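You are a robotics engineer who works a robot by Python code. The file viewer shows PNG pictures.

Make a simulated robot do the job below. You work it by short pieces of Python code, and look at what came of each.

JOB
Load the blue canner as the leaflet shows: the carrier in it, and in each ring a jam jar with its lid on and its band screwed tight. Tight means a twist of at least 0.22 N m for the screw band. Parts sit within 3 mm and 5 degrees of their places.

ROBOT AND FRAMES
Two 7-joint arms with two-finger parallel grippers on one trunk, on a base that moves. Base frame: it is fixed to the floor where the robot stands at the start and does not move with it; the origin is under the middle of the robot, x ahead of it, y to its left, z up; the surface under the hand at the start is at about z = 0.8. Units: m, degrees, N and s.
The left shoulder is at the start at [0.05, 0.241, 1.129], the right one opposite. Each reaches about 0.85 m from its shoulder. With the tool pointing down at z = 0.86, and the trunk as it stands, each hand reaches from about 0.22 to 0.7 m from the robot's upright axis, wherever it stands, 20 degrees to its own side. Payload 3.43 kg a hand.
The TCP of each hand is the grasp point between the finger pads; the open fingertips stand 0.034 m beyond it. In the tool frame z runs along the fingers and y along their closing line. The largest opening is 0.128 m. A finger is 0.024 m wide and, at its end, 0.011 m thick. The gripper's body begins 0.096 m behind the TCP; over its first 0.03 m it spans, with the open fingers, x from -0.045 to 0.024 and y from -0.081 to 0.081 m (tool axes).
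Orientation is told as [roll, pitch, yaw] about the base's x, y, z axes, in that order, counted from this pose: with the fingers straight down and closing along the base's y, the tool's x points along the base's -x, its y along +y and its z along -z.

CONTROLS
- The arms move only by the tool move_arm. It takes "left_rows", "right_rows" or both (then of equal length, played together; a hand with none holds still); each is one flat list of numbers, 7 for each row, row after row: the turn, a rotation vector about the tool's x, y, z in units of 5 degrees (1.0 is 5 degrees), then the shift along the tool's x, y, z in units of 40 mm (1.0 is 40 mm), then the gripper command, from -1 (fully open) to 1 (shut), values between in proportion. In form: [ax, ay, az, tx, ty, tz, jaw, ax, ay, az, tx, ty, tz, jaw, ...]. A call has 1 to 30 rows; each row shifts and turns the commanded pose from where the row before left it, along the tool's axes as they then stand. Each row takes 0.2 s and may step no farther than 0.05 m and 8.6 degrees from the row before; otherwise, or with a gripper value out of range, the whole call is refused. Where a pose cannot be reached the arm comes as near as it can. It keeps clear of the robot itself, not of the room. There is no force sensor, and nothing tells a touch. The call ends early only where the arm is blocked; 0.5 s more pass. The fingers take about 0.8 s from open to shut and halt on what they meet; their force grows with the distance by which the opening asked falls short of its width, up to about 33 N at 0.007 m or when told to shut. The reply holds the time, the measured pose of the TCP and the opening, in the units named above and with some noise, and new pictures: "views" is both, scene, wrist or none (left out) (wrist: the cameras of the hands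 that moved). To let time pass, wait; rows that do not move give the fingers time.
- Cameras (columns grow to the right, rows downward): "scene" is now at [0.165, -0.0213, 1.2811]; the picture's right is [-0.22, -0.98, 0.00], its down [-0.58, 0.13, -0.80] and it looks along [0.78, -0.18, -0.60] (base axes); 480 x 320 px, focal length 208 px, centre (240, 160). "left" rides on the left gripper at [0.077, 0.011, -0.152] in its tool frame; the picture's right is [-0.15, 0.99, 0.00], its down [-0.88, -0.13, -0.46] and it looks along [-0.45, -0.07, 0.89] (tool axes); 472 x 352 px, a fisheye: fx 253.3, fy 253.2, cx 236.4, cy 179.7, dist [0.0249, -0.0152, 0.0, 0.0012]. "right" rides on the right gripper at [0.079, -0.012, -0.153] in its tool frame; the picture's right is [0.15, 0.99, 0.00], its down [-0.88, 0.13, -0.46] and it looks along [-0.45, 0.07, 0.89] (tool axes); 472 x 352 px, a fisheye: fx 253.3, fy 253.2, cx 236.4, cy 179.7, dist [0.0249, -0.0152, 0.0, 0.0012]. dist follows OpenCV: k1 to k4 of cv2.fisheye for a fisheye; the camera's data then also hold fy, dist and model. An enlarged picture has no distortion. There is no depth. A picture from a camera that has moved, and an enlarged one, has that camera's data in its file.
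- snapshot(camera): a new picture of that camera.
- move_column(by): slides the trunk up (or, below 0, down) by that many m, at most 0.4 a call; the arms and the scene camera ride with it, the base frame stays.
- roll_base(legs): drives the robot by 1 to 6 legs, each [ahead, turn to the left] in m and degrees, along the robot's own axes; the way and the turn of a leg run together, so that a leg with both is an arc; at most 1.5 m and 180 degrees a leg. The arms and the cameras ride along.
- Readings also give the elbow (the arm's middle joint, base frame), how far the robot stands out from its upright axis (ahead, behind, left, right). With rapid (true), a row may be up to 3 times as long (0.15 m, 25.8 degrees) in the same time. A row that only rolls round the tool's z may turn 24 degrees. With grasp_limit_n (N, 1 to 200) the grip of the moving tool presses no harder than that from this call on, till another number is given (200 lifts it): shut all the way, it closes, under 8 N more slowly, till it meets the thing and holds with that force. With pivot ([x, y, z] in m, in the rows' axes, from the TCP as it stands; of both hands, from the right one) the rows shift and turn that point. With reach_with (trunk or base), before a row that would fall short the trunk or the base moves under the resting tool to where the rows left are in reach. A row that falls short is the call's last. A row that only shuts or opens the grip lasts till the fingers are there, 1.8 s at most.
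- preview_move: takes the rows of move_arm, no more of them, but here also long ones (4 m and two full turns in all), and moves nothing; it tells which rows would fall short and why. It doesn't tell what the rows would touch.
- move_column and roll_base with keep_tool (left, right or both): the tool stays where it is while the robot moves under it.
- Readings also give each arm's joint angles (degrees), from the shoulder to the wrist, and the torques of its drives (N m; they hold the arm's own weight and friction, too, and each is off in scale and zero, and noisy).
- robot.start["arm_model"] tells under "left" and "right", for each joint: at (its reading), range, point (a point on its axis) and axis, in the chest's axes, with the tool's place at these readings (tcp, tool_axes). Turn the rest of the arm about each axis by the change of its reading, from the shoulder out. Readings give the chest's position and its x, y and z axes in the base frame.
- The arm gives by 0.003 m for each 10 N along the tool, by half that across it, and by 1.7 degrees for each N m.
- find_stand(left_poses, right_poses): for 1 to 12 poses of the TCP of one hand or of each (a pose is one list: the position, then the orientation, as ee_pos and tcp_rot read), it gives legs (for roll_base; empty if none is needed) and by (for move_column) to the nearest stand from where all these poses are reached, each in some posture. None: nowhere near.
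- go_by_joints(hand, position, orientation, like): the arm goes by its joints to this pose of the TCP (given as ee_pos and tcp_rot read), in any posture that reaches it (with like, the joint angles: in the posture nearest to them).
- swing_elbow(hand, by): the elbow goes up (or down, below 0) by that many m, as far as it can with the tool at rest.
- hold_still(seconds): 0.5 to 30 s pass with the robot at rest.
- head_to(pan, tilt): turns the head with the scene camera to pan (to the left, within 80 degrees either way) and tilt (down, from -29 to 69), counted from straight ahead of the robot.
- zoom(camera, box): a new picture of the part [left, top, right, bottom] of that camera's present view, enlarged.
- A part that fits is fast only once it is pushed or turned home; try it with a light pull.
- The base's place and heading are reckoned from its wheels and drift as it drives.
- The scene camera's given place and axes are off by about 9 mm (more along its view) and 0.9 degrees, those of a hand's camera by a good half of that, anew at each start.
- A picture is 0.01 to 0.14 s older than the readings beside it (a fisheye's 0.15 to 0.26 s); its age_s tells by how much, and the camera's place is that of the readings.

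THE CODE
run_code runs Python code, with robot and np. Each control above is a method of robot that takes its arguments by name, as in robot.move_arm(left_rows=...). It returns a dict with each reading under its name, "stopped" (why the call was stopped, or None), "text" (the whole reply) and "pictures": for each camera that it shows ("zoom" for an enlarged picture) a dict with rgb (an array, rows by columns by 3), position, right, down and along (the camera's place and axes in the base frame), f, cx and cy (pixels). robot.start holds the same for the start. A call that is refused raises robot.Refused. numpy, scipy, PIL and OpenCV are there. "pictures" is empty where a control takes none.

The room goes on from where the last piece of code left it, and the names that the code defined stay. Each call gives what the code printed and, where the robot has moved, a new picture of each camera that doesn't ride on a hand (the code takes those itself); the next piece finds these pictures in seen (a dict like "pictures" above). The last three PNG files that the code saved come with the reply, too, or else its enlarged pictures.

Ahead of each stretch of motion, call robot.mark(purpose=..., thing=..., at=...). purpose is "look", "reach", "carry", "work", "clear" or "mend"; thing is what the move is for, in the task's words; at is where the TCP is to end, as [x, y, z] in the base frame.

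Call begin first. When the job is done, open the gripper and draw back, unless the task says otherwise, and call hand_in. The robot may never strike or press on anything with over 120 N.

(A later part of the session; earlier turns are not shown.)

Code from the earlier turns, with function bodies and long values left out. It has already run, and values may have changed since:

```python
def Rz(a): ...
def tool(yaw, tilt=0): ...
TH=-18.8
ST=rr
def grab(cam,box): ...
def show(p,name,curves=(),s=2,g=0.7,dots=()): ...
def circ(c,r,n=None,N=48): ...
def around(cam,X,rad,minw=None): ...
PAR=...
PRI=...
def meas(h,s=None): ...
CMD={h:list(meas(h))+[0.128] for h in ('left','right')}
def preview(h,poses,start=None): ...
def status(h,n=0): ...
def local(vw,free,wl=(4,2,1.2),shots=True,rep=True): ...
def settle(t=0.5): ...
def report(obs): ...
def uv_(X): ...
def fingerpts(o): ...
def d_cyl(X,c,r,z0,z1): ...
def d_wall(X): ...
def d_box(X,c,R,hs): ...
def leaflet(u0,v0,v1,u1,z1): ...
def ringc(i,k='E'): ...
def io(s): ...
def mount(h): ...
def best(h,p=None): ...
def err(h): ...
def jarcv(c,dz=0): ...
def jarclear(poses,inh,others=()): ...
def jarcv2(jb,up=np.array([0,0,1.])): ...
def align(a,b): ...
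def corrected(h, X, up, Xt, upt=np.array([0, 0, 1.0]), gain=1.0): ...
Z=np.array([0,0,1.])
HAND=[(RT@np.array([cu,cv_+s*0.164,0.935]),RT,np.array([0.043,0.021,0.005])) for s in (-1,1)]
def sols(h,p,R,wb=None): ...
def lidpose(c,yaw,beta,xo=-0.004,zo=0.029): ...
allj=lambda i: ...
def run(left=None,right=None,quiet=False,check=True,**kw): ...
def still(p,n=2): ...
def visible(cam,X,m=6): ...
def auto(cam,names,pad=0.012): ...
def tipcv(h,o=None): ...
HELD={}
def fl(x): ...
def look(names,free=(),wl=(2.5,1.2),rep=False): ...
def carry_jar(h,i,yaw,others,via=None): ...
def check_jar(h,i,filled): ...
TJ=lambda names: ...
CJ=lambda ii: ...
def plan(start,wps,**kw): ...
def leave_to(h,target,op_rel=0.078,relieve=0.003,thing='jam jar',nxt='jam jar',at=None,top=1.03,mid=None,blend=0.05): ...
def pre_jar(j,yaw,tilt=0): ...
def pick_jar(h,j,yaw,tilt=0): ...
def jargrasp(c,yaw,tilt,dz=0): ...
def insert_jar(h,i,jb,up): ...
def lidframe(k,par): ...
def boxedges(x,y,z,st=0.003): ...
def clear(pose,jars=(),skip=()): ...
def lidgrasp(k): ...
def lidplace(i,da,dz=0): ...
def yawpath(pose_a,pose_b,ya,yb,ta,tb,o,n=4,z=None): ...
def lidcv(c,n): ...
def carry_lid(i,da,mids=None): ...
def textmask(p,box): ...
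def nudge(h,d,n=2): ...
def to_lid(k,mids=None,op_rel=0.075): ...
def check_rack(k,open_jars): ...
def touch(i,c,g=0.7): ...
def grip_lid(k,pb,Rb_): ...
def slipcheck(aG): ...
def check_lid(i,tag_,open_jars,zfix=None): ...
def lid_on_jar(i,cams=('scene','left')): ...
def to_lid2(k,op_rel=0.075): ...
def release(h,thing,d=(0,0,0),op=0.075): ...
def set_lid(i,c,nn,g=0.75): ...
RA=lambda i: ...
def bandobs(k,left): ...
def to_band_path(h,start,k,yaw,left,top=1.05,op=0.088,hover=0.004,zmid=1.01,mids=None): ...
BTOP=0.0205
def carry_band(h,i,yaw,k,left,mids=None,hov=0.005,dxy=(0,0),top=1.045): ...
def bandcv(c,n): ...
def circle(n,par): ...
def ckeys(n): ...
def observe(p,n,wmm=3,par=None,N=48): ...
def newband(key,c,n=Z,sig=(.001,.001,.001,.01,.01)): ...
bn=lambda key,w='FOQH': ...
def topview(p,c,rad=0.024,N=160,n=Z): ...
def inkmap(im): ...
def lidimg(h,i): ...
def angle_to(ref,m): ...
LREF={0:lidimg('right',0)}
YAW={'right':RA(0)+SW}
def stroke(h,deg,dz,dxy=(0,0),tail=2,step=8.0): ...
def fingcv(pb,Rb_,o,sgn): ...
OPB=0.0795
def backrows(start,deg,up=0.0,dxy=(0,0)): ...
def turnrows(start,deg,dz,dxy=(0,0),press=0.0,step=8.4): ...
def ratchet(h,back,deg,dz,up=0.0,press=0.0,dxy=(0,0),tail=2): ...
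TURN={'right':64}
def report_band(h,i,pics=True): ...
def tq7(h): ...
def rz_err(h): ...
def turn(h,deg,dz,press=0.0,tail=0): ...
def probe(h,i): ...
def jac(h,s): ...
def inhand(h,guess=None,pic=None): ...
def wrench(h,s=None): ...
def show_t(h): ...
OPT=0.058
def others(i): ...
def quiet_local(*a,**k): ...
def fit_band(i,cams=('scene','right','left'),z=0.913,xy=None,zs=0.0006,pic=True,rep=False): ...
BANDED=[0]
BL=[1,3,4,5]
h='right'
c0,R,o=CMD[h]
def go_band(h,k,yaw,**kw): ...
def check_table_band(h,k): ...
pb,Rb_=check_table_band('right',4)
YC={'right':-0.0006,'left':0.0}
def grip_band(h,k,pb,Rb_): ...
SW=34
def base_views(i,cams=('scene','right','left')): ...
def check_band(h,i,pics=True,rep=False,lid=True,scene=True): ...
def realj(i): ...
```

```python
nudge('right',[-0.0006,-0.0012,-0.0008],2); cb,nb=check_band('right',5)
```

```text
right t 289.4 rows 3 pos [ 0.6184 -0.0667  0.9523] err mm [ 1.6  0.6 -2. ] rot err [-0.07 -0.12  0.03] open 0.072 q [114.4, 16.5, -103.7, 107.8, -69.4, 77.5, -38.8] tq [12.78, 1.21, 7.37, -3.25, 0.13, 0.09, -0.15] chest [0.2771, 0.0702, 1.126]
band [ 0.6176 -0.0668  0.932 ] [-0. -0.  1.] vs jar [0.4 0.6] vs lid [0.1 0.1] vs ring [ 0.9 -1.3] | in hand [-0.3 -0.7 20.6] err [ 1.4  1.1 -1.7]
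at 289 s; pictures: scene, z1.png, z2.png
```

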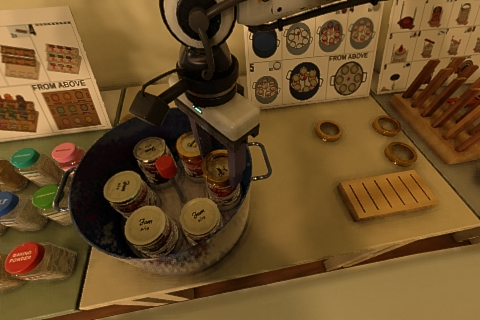

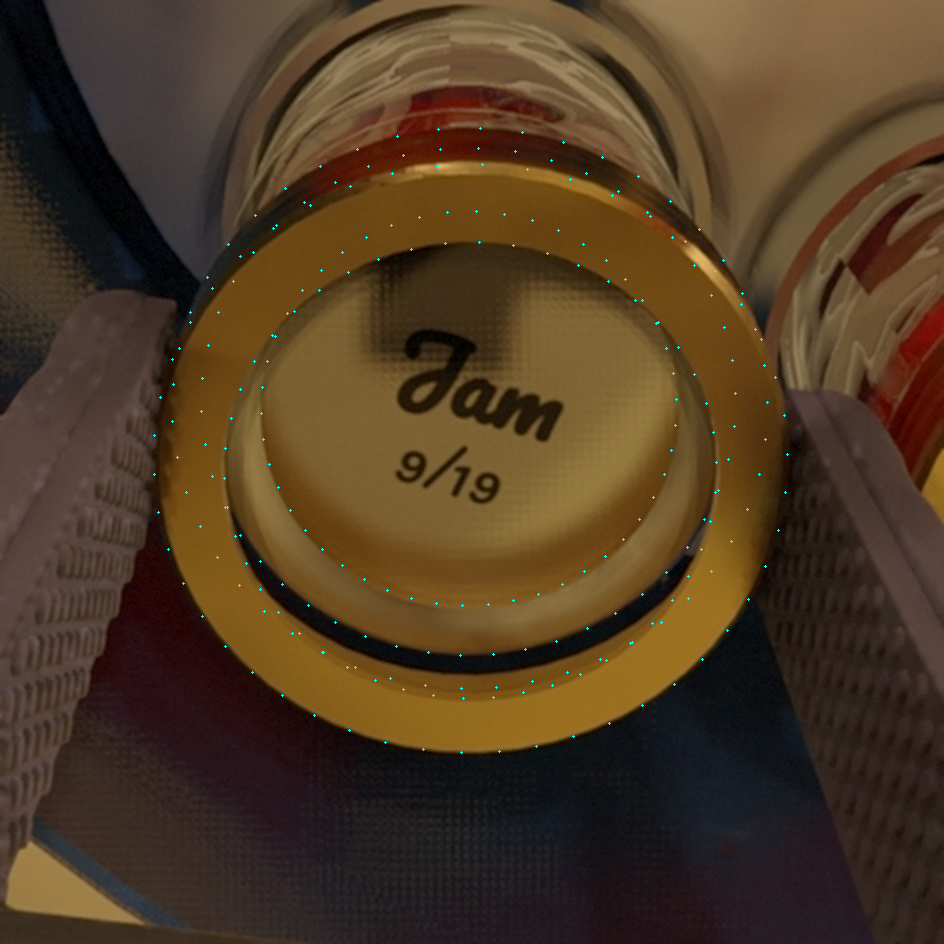

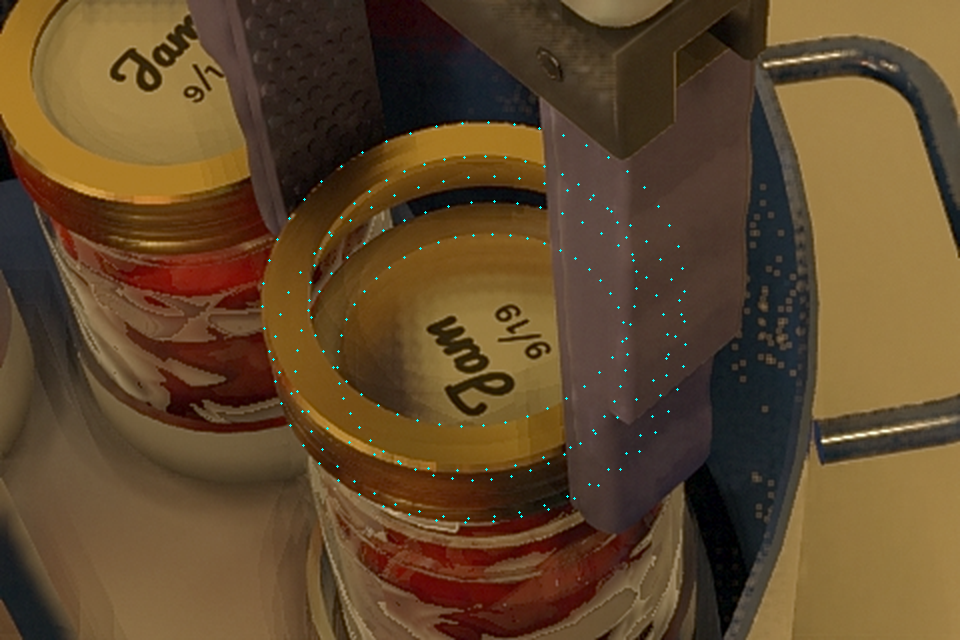

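```python
def set_band(h,i,cb,d0=None,d1=None):
    c0,R,o=CMD[h]; lid=PAR['L%dz'%i][:2]; jar=PAR['j%d'%i][:2]
    d0=(0.75*lid+0.25*jar-cb[:2]) if d0 is None else np.array(d0); d1=(0.4*lid+0.6*jar-cb[:2]) if d1 is None else np.array(d1)
    zt=0.9162+HELD[h][0][2]; H=c0[2]-zt; print('lower',round(H*1000,1),'shift',d0*1000,d1*1000)
    run(**{h:still([(c0+np.r_[d,-f*H],R,o) for f,d in ((0.1,d0),(0.3,d0),(0.55,0.5*(d0+d1)),(0.8,d1),(1.0,d1))],1)})
    z=meas(h)[0][2]-HELD[h][0][2]; print('band top by reading',round(z,4)); assert z<0.9215
    LREF[i]=lidimg(h,i); TURN[h]=0
    robot.mark(purpose='work',thing='screw band',at=fl(np.r_[CMD[h][0][:2],0.9467]))
HELD['right']=(np.array([-0.0003,-0.0007,0.0206]),HELD['right'][1])
set_band('right',5,cb)
turn('right',68,0.001,tail=2); status('right'); cb,nb=check_band('right',5,lid=False); probe('right',5)
```

```text
lower 17.5 shift [-0.2027 -0.2014] [-0.3013 -0.3752]
right t 290.7 rows 6 pos [ 0.6169 -0.0672  0.9395] err mm [0.4 0.5 2.7] rot err [-0.07 -0.12  0.03] open 0.072 q [113.0, 16.5, -104.8, 108.4, -71.1, 76.2, -38.2] tq [10.56, 0.31, 4.75, -2.16, 0.17, 0.46, -0.13] chest [0.2768, 0.0704, 1.1262]
band top by reading 0.9189
right t 293.0 rows 0 pos [ 0.6173 -0.0665  0.9389] err mm [0.8 1.2 3.1] rot err [ 0.17 -0.38 -0.17] open 0.072 q [120.0, 14.5, -112.1, 108.9, -65.7, 68.9, 27.4] tq [10.1, 0.82, 4.36, -1.65, 0.35, 0.27, -0.12] chest [0.2769, 0.0706, 1.1261]
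band [ 0.6162 -0.0672  0.9184] [-0.002 -0.002  1.   ] vs jar [-0.9  0.2] vs lid [-1.2 -0.3] vs ring [-0.4 -1.7] | in hand [-0.2 -0.6 20.4] err [0.1 0.2 3.1]
turn 68 lid 0.5 rel 67.5 tq7 -0.12 rz -0.17 dz 3.1 z 0.9389
at 293 s; pictures: scene, z1.png, z2.png
```

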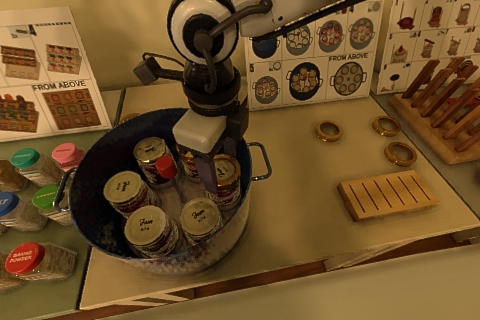

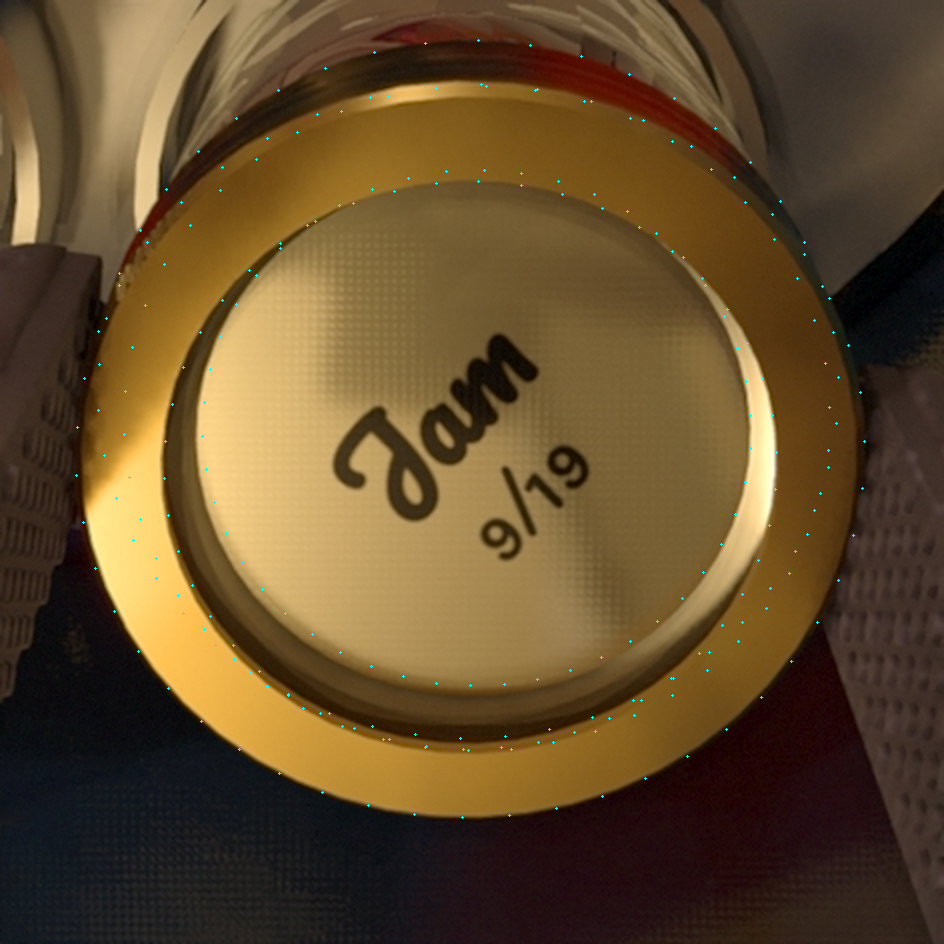

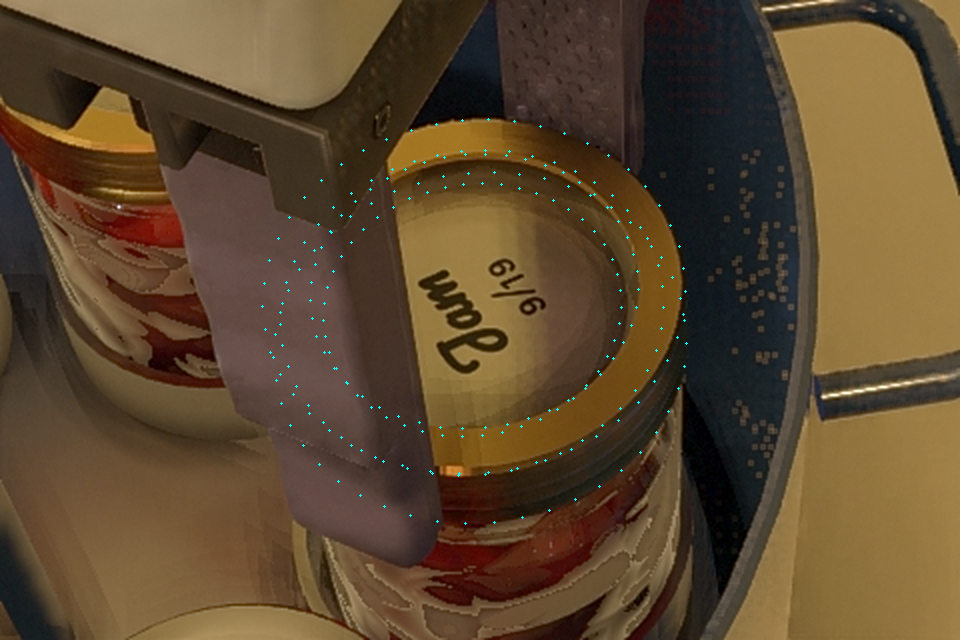

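```python
PITCH=0.0048/360; ZB0=0.9190
def rollrows(start,deg,op=None,mx=22.5):
    # deg>0: clockwise from above; eased at both ends
    c0,R,o=start; o=o if op is None else op; n=int(np.ceil(abs(deg)/mx+1.0)); w=np.ones(n); w[0]=w[-1]=0.5
    if n<3: w[:]=1
    return [(c0,Rz(-deg*t)@R,o) for t in np.cumsum(w)/w.sum()]
def zcontact(h,rel): return max(0.9130,ZB0-PITCH*rel)+0.0341-0.0005
def spin1(h,back,fwd,press=0.0065,dxy=(0,0)):
    c0,R,o=CMD[h]; zc=zcontact(h,TURN[h]); xy=c0[:2]+dxy
    z1=c0[2]+0.003; P=[(np.r_[c0[:2],z1],R,o),(np.r_[c0[:2],z1],R,OPB),(np.r_[xy,z1+0.008],R,OPB),(np.r_[xy,zc+0.005],R,OPB)]
    P+=rollrows(P[-1],-back,OPT) if back>60 else [(P[-1][0],R,OPB),(P[-1][0],R,OPT)]; R1=P[-1][1]; back=back if back>60 else 0
    P+=[(np.r_[xy,z],R1,OPT) for z in (zc+0.002,zc-0.003,zc-press)]; P+=rollrows(P[-1],fwd)
    print(len(P),[min(list(clear(x,skip=('table',)).values())+[99]) for x in P])
    run(**{h:still(P,2)}); YAW[h]+=back-fwd; TURN[h]+=fwd
def tips_pic(h,i):
    c=np.r_[PAR['L%dz'%i][:2],0.915]; show(around(h,c,0.055),'z1.png',[]); show(around('scene',c-0.005*Z,0.07),'z2.png',[])
spin1('right',76,204); probe('right',5); show_t('right'); tips_pic('right',5)
```

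```text
23 [27, -1, 2, 2, 14, 25, 21, 11, 8, 8, 6, 6, 10, 21, 21, 11, 3, 0, 0, 0, 3, 12, 17]
right t 298.6 rows 25 pos [ 0.616  -0.0665  0.9487] err mm [-0.5  1.2  3.5] rot err [ 0.1  -0.2  -0.07] open 0.0577 q [137.7, 5.0, -128.6, 107.9, -43.9, 54.5, 141.4] tq [8.03, 1.93, 2.16, -1.91, -0.15, -0.07, -0.33] chest [0.2765, 0.0708, 1.1262]
turn 272 lid 1.75 rel 270.25 tq7 -0.33 rz -0.07 dz 3.5 z 0.9487
298.6 tq7 -0.33 rz -0.07 j7 141.4 [  5.06  -4.24 -19.81   0.83   0.75   0.14] 0.0577 dz 3.5
at 299 s; pictures: scene, z1.png, z2.png
```

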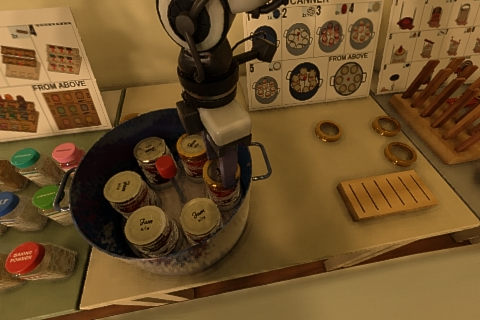

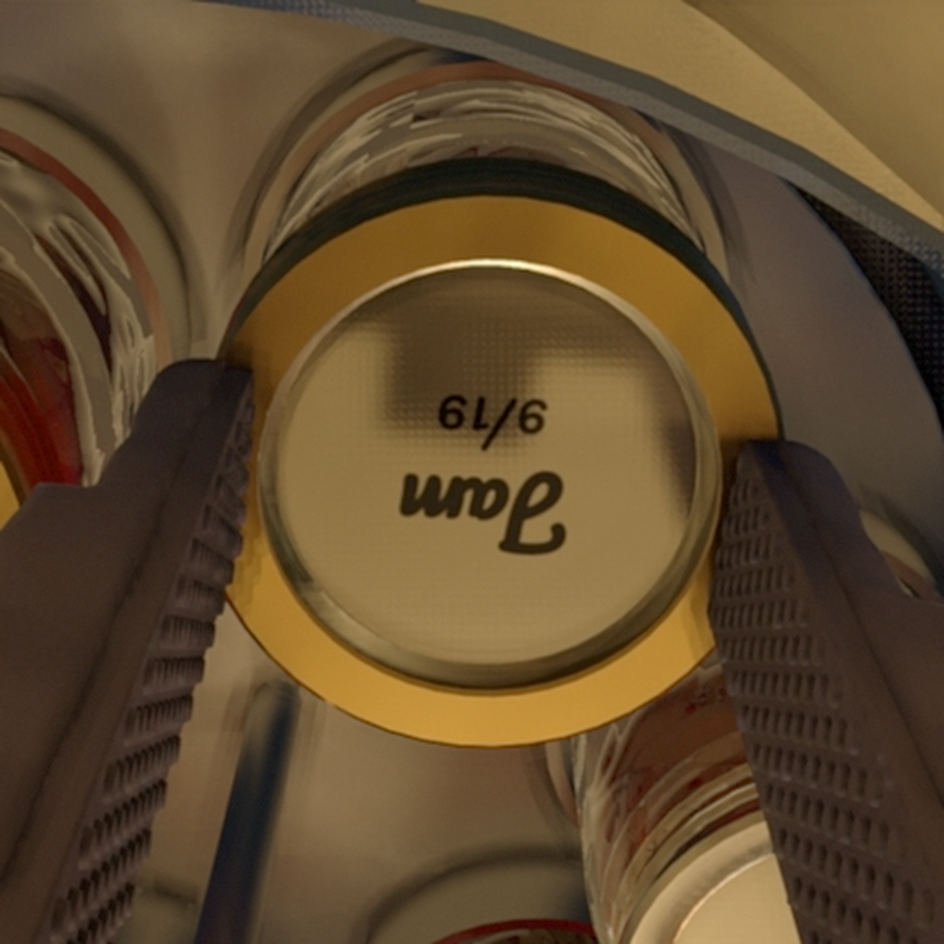

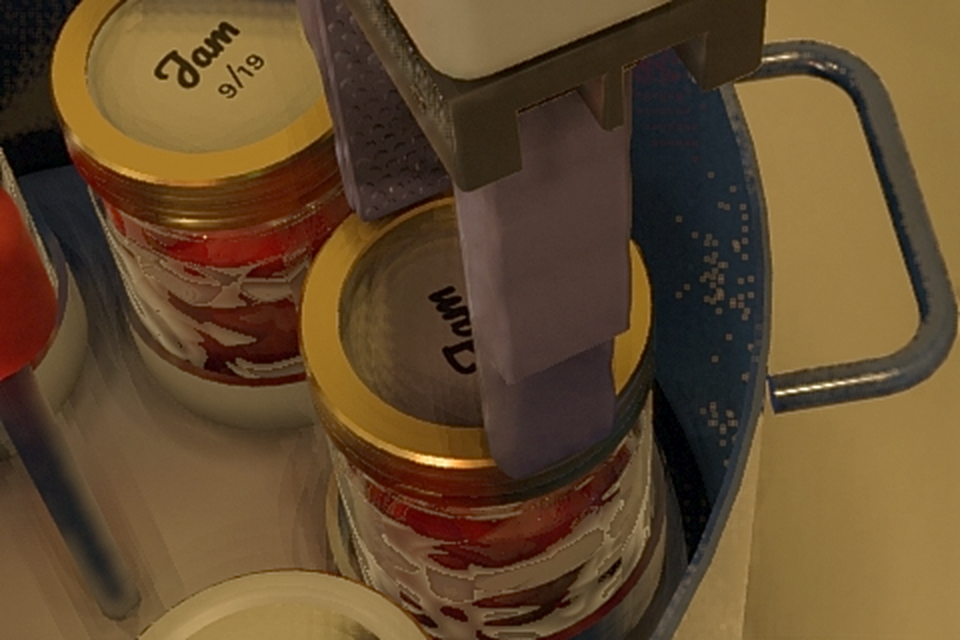

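```python
c0,R,o=CMD['right']
for a in range(0,181,20): print(a,clear((np.r_[c0[:2],0.949],Rz(a)@R,0.058),skip=('table',)))
print(clear((np.r_[c0[:2],0.939],tool(RA(5)-34),OPB)), HAND)
print(np.linalg.norm(c0[:2]-PAR['can'][:2]))
can0=PAR['can'].copy(); PRI['can']=(can0.copy(),np.array([.002,.002,.0001,.0001]))
vw=auto('scene','can b1 b3 b5 '+others(5))+auto('left','can '+others(5))+auto('right','can b1 b3 b5 '+others(5))
local(vw,['can'],wl=(3,1.5,1.0)); print('canner moved',(PAR['can']-can0)*1000); PAR['can']=can0
show(grab('right',[0,0,472,352]),'z1.png',[circ(PAR['can'][:3],0.1469,N=300)])
```

```text
0 {'wall': 18, 'handle': 20}
20 {'wall': 9, 'handle': 8}
40 {'wall': 4, 'knob': 35, 'handle': 3}
60 {'wall': 2, 'knob': 29, 'handle': 2}
80 {'wall': 2, 'knob': 30, 'handle': 2}
100 {'wall': 3, 'knob': 33, 'handle': 3}
120 {'wall': 7, 'handle': 7}
140 {'wall': 15, 'handle': 18}
160 {'wall': 27, 'handle': 33}
180 {'wall': 18, 'handle': 20}
{'wall': -1, 'handle': 5} [(array([ 0.5926, -0.131 ,  0.935 ]), array([[ 0.9466,  0.3223,  0.    ],
       [-0.3223,  0.9466,  0.    ],
       [ 0.    ,  0.    ,  1.    ]]), array([0.043, 0.021, 0.005])), (array([0.6983, 0.1795, 0.935 ]), array([[ 0.9466,  0.3223,  0.    ],
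       [-0.3223,  0.9466,  0.    ],
       [ 0.    ,  0.    ,  1.    ]]), array([0.043, 0.021, 0.005]))]
0.09587899743639434
s2 can 46 -0.24/0.53 | s2 b1 38 -0.13/0.23 | s2 b3 47 -0.13/0.27 | s2 b5 35 0.00/0.16 | s2 OB0 26 -0.18/0.25 | s2 QB0 28 0.05/0.07 | s2 T1z 38 0.13/0.21 | s2 T2z 39 0.18/0.30 | s2 T3z 40 -0.22/0.23 | s2 T4z 40 -0.44/0.44 | l2 can 43 -0.01/0.28 | l2 OB0 36 0.10/0.18 | l2 QB0 30 -0.07/0.13 | l2 T1z 38 0.09/0.21 | l2 T2z 24 -0.18/0.27 | l2 T3z 36 -0.10/0.13 | l2 T4z 20 0.11/0.31 | r2 can 39 -0.03/0.14 | r2 OB0 32 -0.01/0.16 | r2 QB0 18 0.08/0.12 | 
can [644.3965  23.5764 960.0799 146.7509] [0.1 0.1 0.1 0.1]
canner moved [-0.88   -0.1972  0.0228 -0.1477]
at 299 s; pictures: z1.png
```

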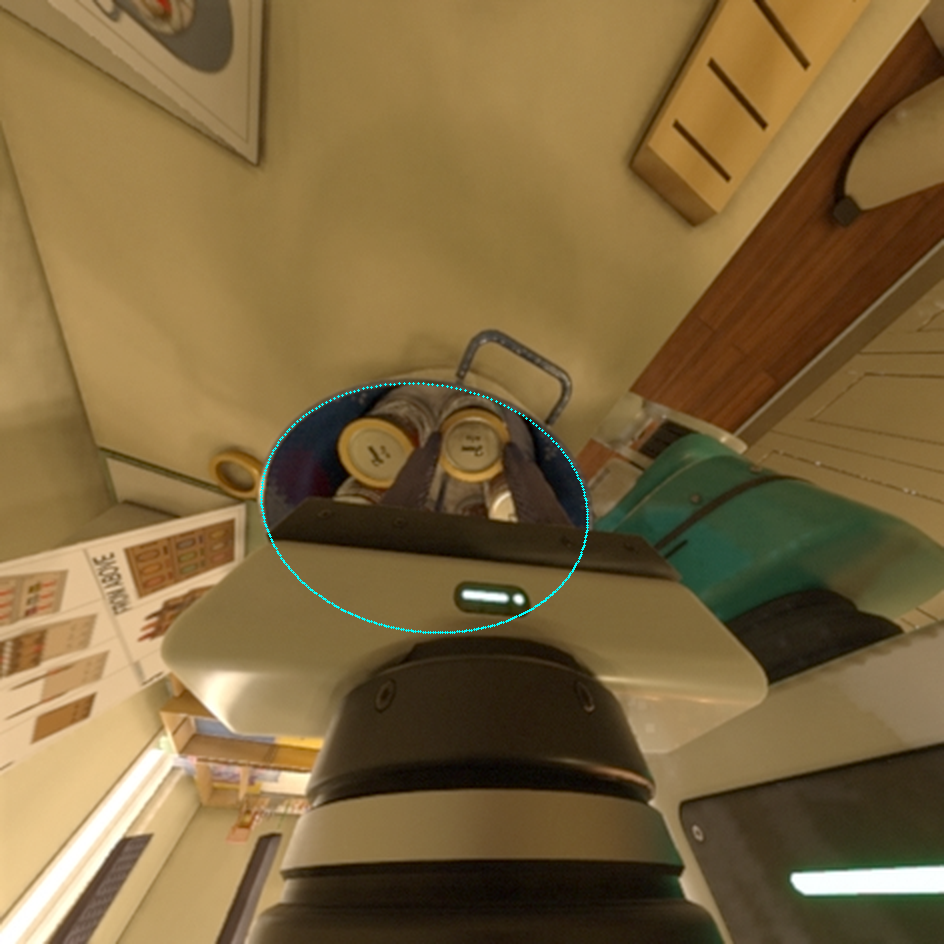

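```python
OPT=0.054
def spin2(h,back,fwd,final=32,press=0.0065,hard=0.0225,drag=(0,0),dxy=(0,0),rel=None,margin=2):
    c0,R,o=CMD[h]; rel=TURN[h] if rel is None else rel; zc=zcontact(h,rel); xy=c0[:2]+drag; P=[]
    if np.any(drag): P+=[(np.r_[xy,c0[2]],R,o)]*2
    xy=xy+dxy; P+=[(np.r_[xy,zc+0.001],R,o),(np.r_[xy,zc+0.004],R,o)]
    P+=rollrows(P[-1],-back,OPT); R1=P[-1][1]
    P+=[(np.r_[xy,z],R1,OPT) for z in (zc-0.001,zc-press)]; P+=rollrows(P[-1],fwd); R2=P[-1][1]
    zs=zcontact(h,460); z0=zc-press
    P+=[(np.r_[xy,z0+(zs-hard-z0)*f],Rz(-a)@R2,OPT) for f,a in ((0.3,2),(0.7,4),(1.0,8))]; P+=turnrows(P[-1],final-8,0.0)
    cl=[min(list(clear((np.r_[p[:2],max(p[2],zs)],Q,o_),skip=('table',)).values())+[99]) for p,Q,o_ in P]; print(len(P),cl); assert min(cl)>=margin
    run(**{h:P},quiet=True); YAW[h]+=back-fwd-final; TURN[h]+=fwd+final
    status(h); show_t(h); settle(0.5); show_t(h)
spin2('right',225,172,final=34,drag=(0.0004,0.0018),rel=270); probe('right',5); tips_pic('right',5)
```

```text
33 [19, 19, 20, 20, 16, 9, 6, 6, 7, 12, 22, 27, 16, 9, 7, 3, 3, 5, 14, 25, 23, 13, 5, 2, 2, 2, 2, 2, 3, 4, 6, 8, 11]
right t 305.9 rows 0 pos [ 0.6169 -0.0642  0.9464] err mm [ 0.   1.7 22.3] rot err [-0.06 -0.13  0.93] open 0.0541 q [132.6, 7.9, -124.0, 107.6, -50.9, 58.6, 126.1] tq [-5.52, -8.72, -6.98, 4.75, -0.01, -2.28, 0.39] chest [0.2741, 0.0711, 1.1267]
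305.9 tq7 0.39 rz 0.93 j7 126.1 [  9.04   4.27 -70.83   0.3    0.32  -0.58] 0.0541 dz 22.3
306.4 tq7 0.29 rz 0.83 j7 126.4 [  6.88   5.37 -66.79   0.11   0.07  -0.48] 0.0541 dz 22.3
turn 478 lid 20.75 rel 457.25 tq7 0.29 rz 0.83 dz 22.3 z 0.9464
at 306 s; pictures: scene, z1.png, z2.png
```

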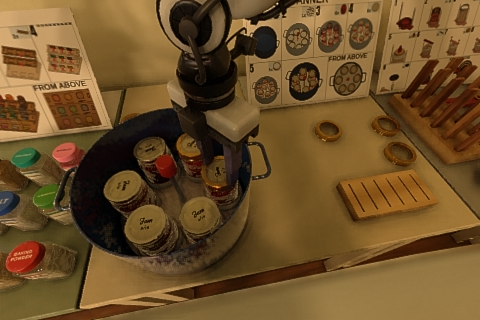

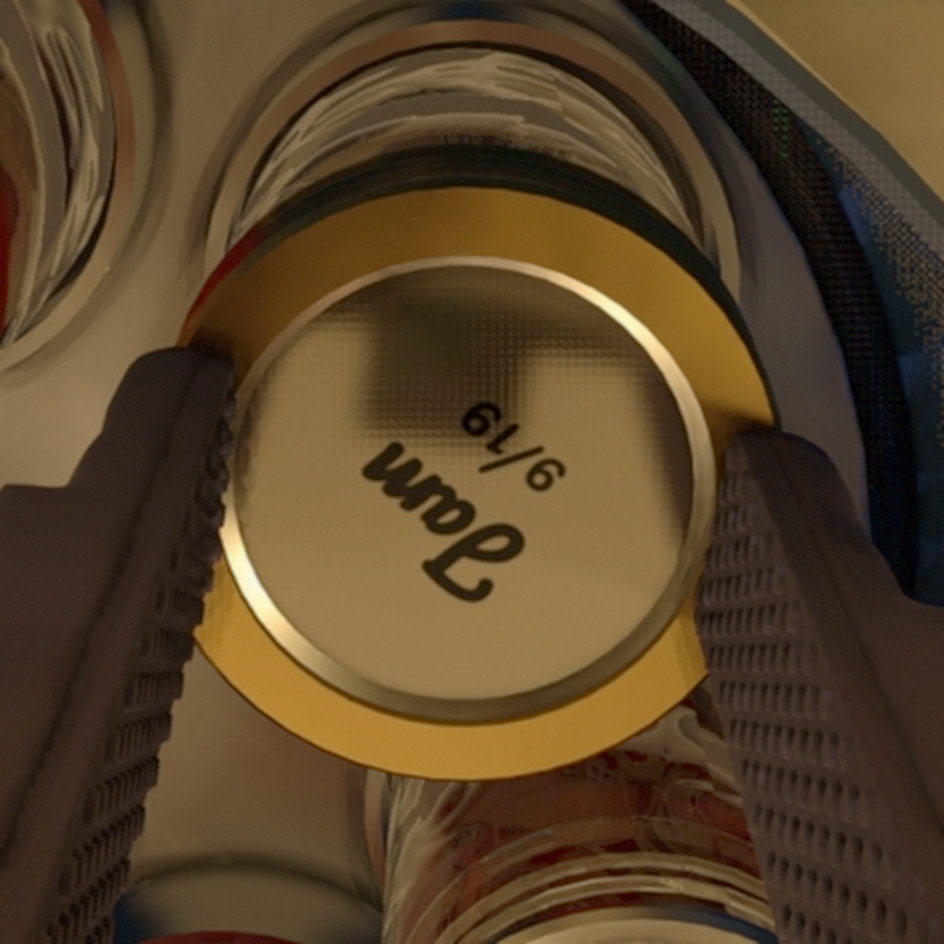

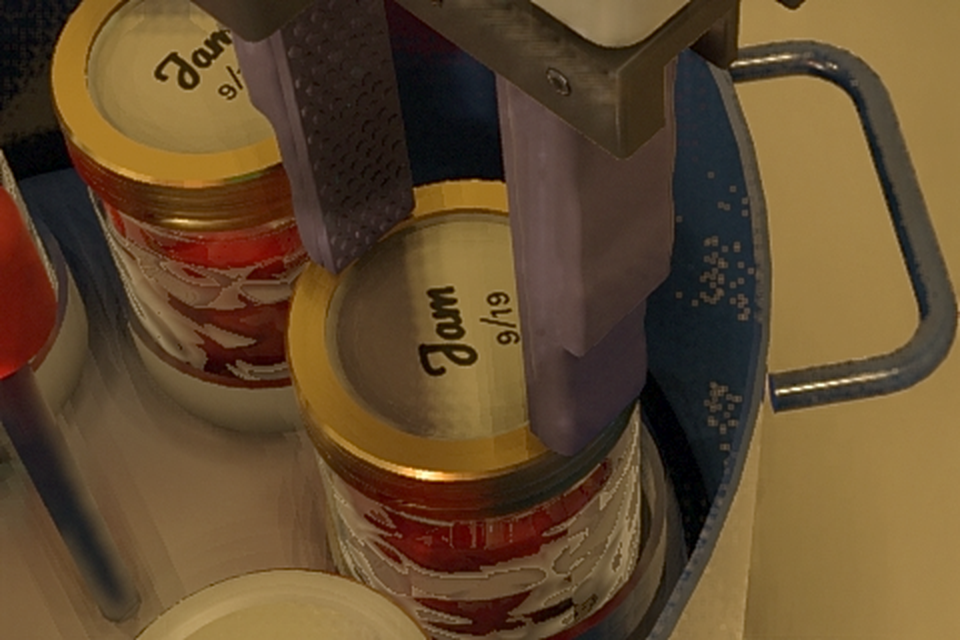

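```python
fit_band(5,pic=False); BANDED.append(5)
go_band('right',3,-170,top=1.03,zmid=1.0)
fit_band(5,cams=('scene','left'),pic=False)
pb,Rb_=check_table_band('right',3)
base_views(1,('scene','left')); lid_on_jar(1)
```

```text
band 5 [ 0.6171 -0.0664  0.9118] [-0.005  0.004  1.   ] vs ring [ 0.4 -1. ]
17 [10, 14, 21, 33, 30, 31, 99, 99, 99, 99, 99, 99, 99, 99, 99, 99, 99]
right t 310.5 rows 19 pos [ 0.6512 -0.4291  0.8405] err mm [-3.6  0.  -1. ] rot err [-0.41 -0.04 -0.  ] open 0.0877 q [107.1, 49.3, -125.4, 83.5, -76.0, 69.6, 18.0] tq [14.45, -2.67, 7.64, -2.43, 0.09, 0.08, -0.25] chest [0.2766, 0.071, 1.126]
band 5 [ 0.6168 -0.0634  0.9128] [-0.003  0.002  1.   ] vs ring [0.2 2. ]
band moved mm [-0.195   0.1359]
band in hand [ 0.0029 -0.0005  0.0264] err [-3.1567  0.253   1.8818]
s2 U1z 30 0.02/0.21 | s2 T1z 34 -0.04/0.07 | s2 P1z 72 0.10/0.16 | l2 U1z 28 0.00/0.25 | l2 T1z 35 -0.05/0.05 | l2 P1z 49 0.18/0.18 | 
L1z [740.099   41.9322 911.1531 -13.0326 -14.2418] [0.1 0.1 0.1 4.4 4.7]
lid 1 off jar mm [1.7302 0.5823 0.2031] [0.013  0.0142 0.9998]
at 311 s; pictures: scene, z2.png, z3.png, z1.png
```

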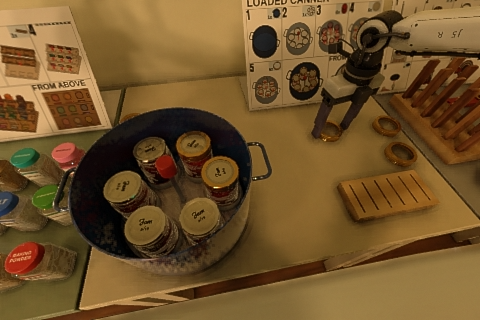

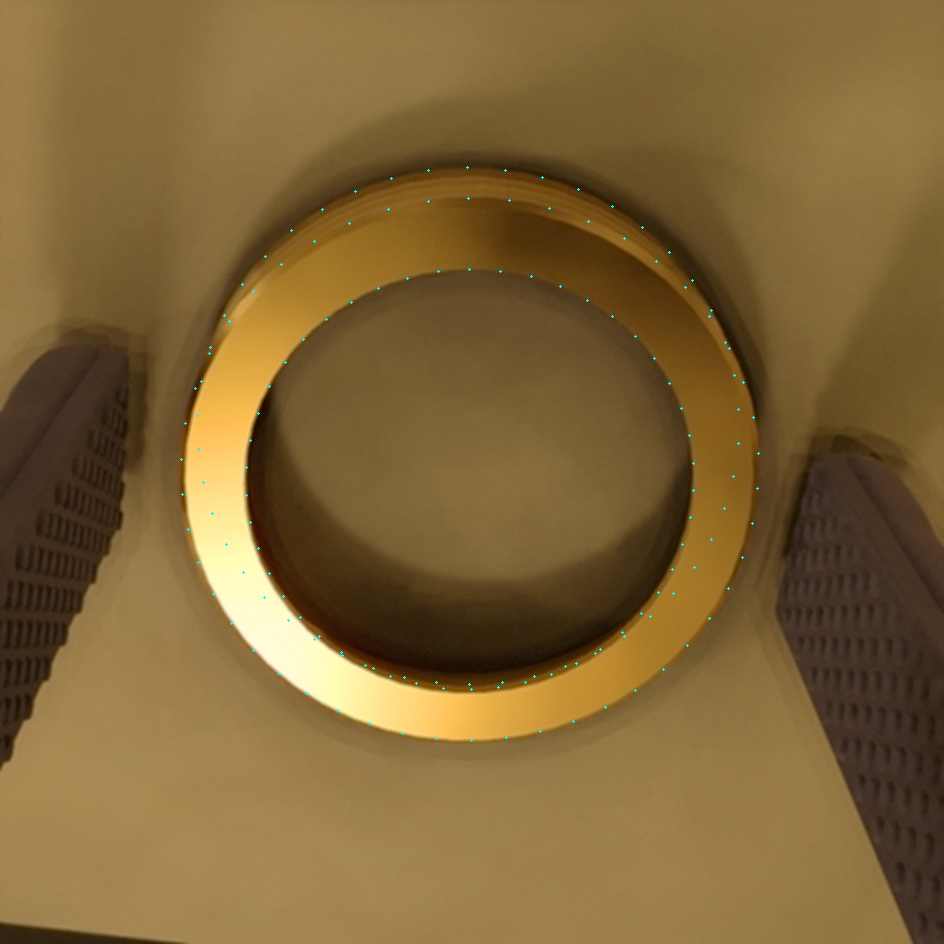

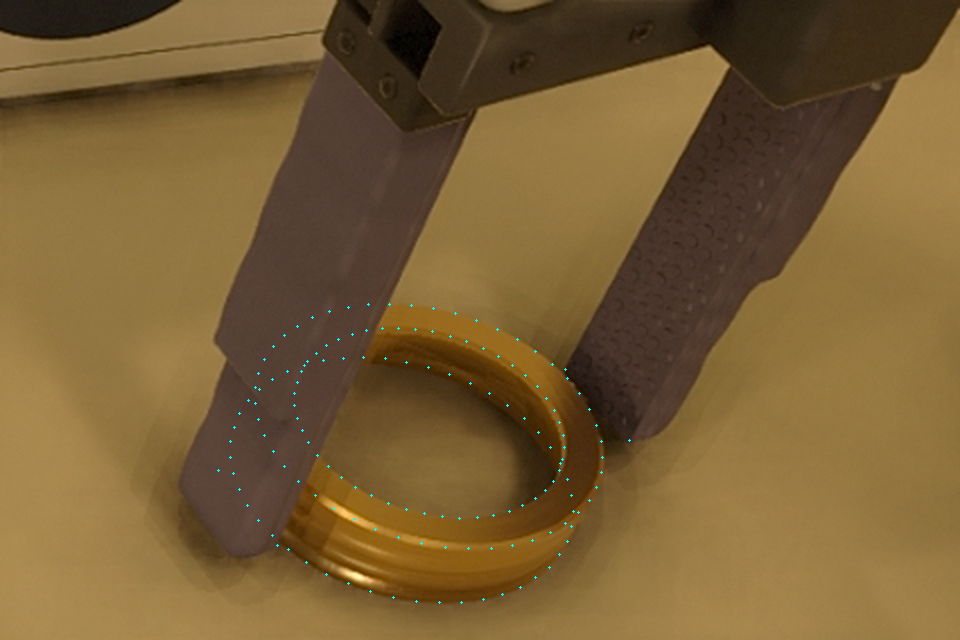

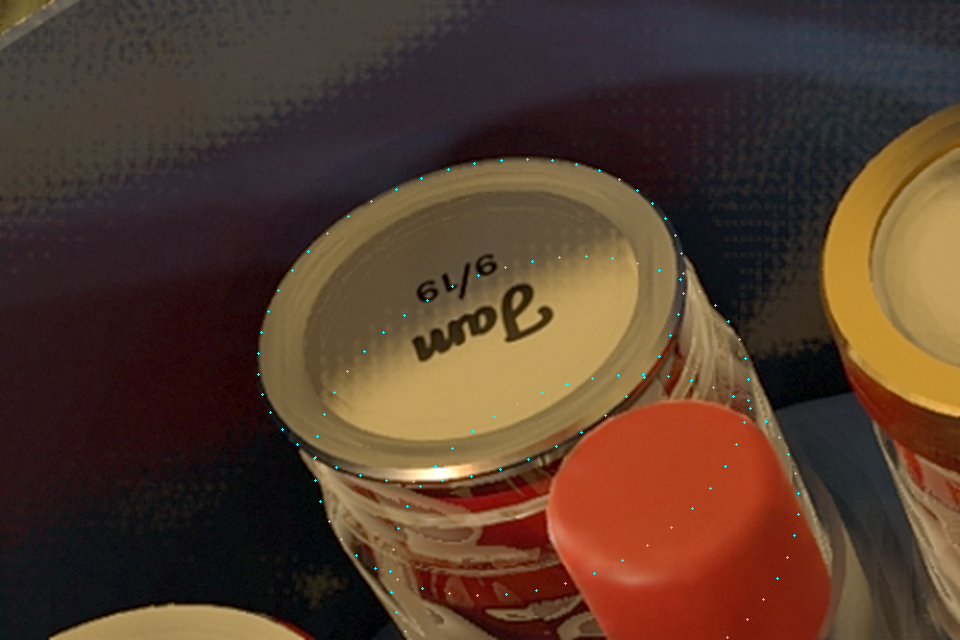

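```python
pb2=pb+np.array([0.0014,0,-0.0006])
grip_band('right',3,pb2,Rb_); BL.remove(3)
YAW['right']=RA(1)-180+SW-2
carry_band('right',1,YAW['right'],3,BL,hov=0.005,dxy=(0.001,0.0004))
cb,nb=check_band('right',1,rep=True)
```

```text
move mm [ 1.4574 -0.6018 -5.2791]
right t 312.5 rows 3 pos [ 0.6542 -0.4292  0.8345] err mm [-2.1  0.5 -1.7] rot err [-0.13 -0.18  0.1 ] open 0.0724 q [106.0, 49.0, -125.3, 82.9, -76.0, 68.8, 17.7] tq [14.25, -3.62, 7.46, -2.4, 0.04, 0.04, -0.17] chest [0.2766, 0.071, 1.126]
opening 0.0724 in hand [ 0.0013 -0.0006  0.0199] [ 0.0052  0.0076 -1.    ]
20 [256, 245, 234, 228, 213, 185, 150, 117, 90, 68, 42, 38, 40, 42, 48, 47, 21, 11, 6, 6]
right t 317.5 rows 22 pos [0.7381 0.0429 0.95  ] err mm [-0.8  2.5 -3.9] rot err [-0.07  0.21 -0.37] open 0.0724 q [108.7, -12.9, -104.8, 62.5, -64.8, 82.5, 8.7] tq [14.41, 4.52, 6.4, -3.79, 0.02, 0.0, -0.16] chest [0.2766, 0.0711, 1.1278]
r2 FB1 35 0.06/0.06 | r2 OB1 43 -0.08/0.08 | r2 QB1 19 -0.02/0.04 | r2 HB1 18 0.08/0.12 | r2 P1z 63 0.19/0.24 | s2 FB1 35 -0.00/0.10 | s2 OB1 25 0.07/0.16 | s2 QB1 32 0.18/0.49 | s2 HB1 23 -0.14/0.14 | s2 P1z 55 0.01/0.27 | l2 FB1 36 -0.03/0.17 | l2 OB1 30 -0.03/0.13 | l2 QB1 22 -0.07/0.18 | l2 HB1 23 0.05/0.11 | l2 P1z 61 -0.13/0.23 | s2 can 59 0.45/0.63 | s2 OB0 34 -0.08/0.08 | s2 QB0 31 -0.08/0.13 | s2 T2z 39 0.11/0.21 | s2 T3z 33 -0.20/0.20 | s2 T4z 33 -0.23/0.23 | s2 OB5 37 -0.00/0.14 | s2 QB5 29 0.02/0.10 | r2 can 21 0.28/0.29 | r2 QB0 19 0.12/0.13 | r2 T2z 35 -0.06/0.11 | r2 T3z 15 -0.02/0.10 | l2 can 40 0.27/0.45 | l2 OB0 28 -0.23/0.23 | l2 QB0 15 0.05/0.41 | l2 T2z 20 -0.33/0.38 | l2 T3z 35 -0.11/0.17 | l2 T4z 20 0.07/0.20 | l2 QB5 11 -0.29/0.29 | 
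band [0.7394 0.0424 0.9332] [0.011 0.001 1.   ] vs jar [1.  1.1] vs lid [-0.7  0.5] vs ring [3.  0.6] | in hand [ 1.4 -0.7 18.8] err [-0.   0.5 -1.9]
at 318 s; pictures: scene, z1.png, z2.png, z3.png
```

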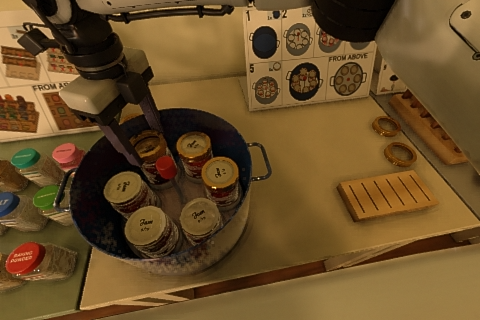

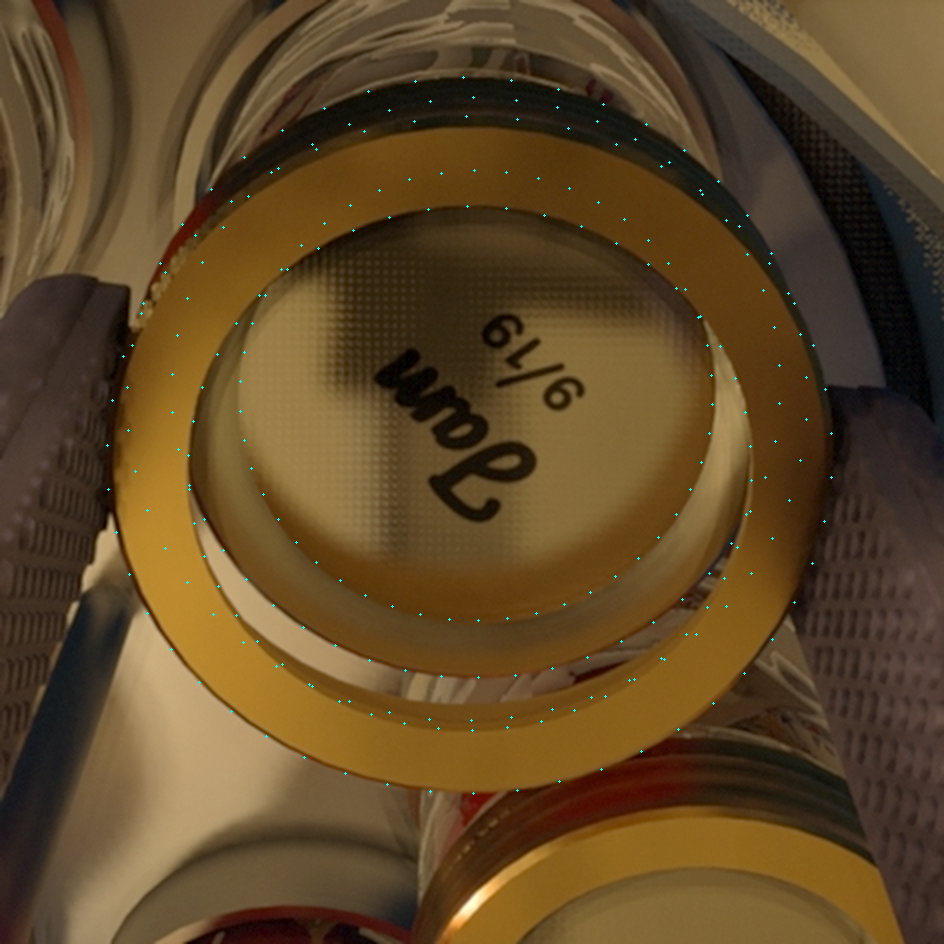

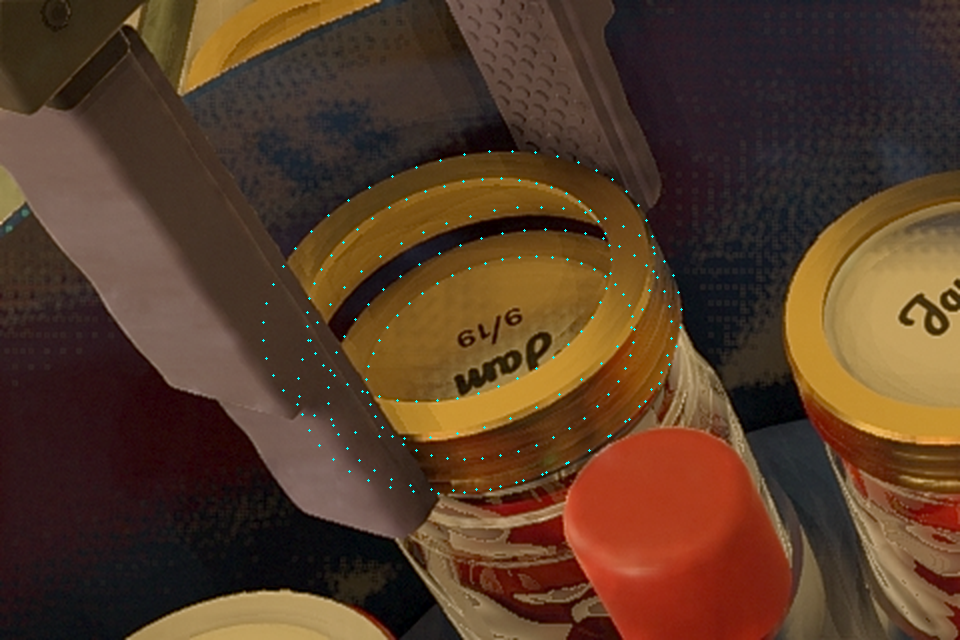

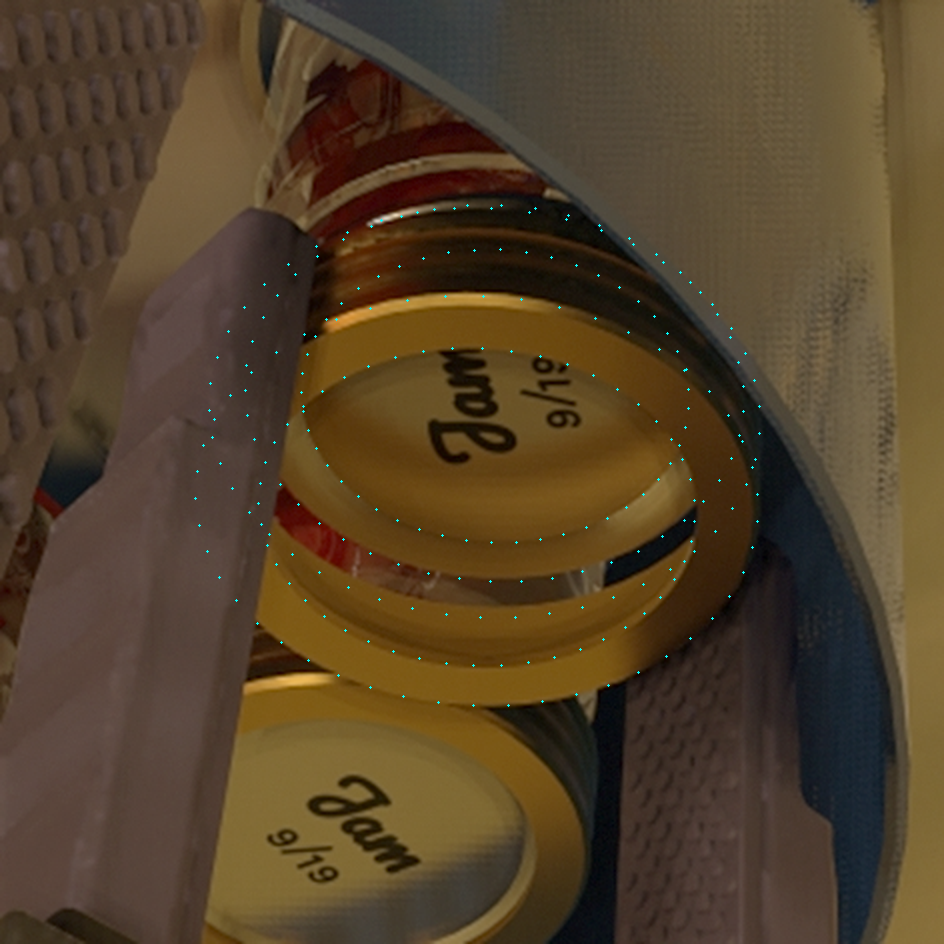

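```python
HELD['right']=(np.array([0.0014,-0.0007,0.0192]),HELD['right'][1])
nudge('right',[0.0005,-0.0003,-0.004],2); cb,nb=check_band('right',1)
```

```text
right t 318.2 rows 3 pos [0.7386 0.0417 0.9476] err mm [-0.8  1.6 -2.3] rot err [-0.07  0.21 -0.47] open 0.0724 q [108.4, -12.7, -105.1, 62.9, -65.0, 82.1, 8.9] tq [14.31, 3.75, 6.44, -3.5, 0.02, -0.03, -0.17] chest [0.2766, 0.0711, 1.1278]
band [0.739  0.0414 0.9295] [0.009 0.001 1.   ] vs jar [0.7 0. ] vs lid [-1.1 -0.6] vs ring [ 2.7 -0.5] | in hand [ 1.4 -0.7 18.8] err [-0.9 -0.3 -1.6]
at 318 s; pictures: scene, z1.png, z2.png, z3.png
```

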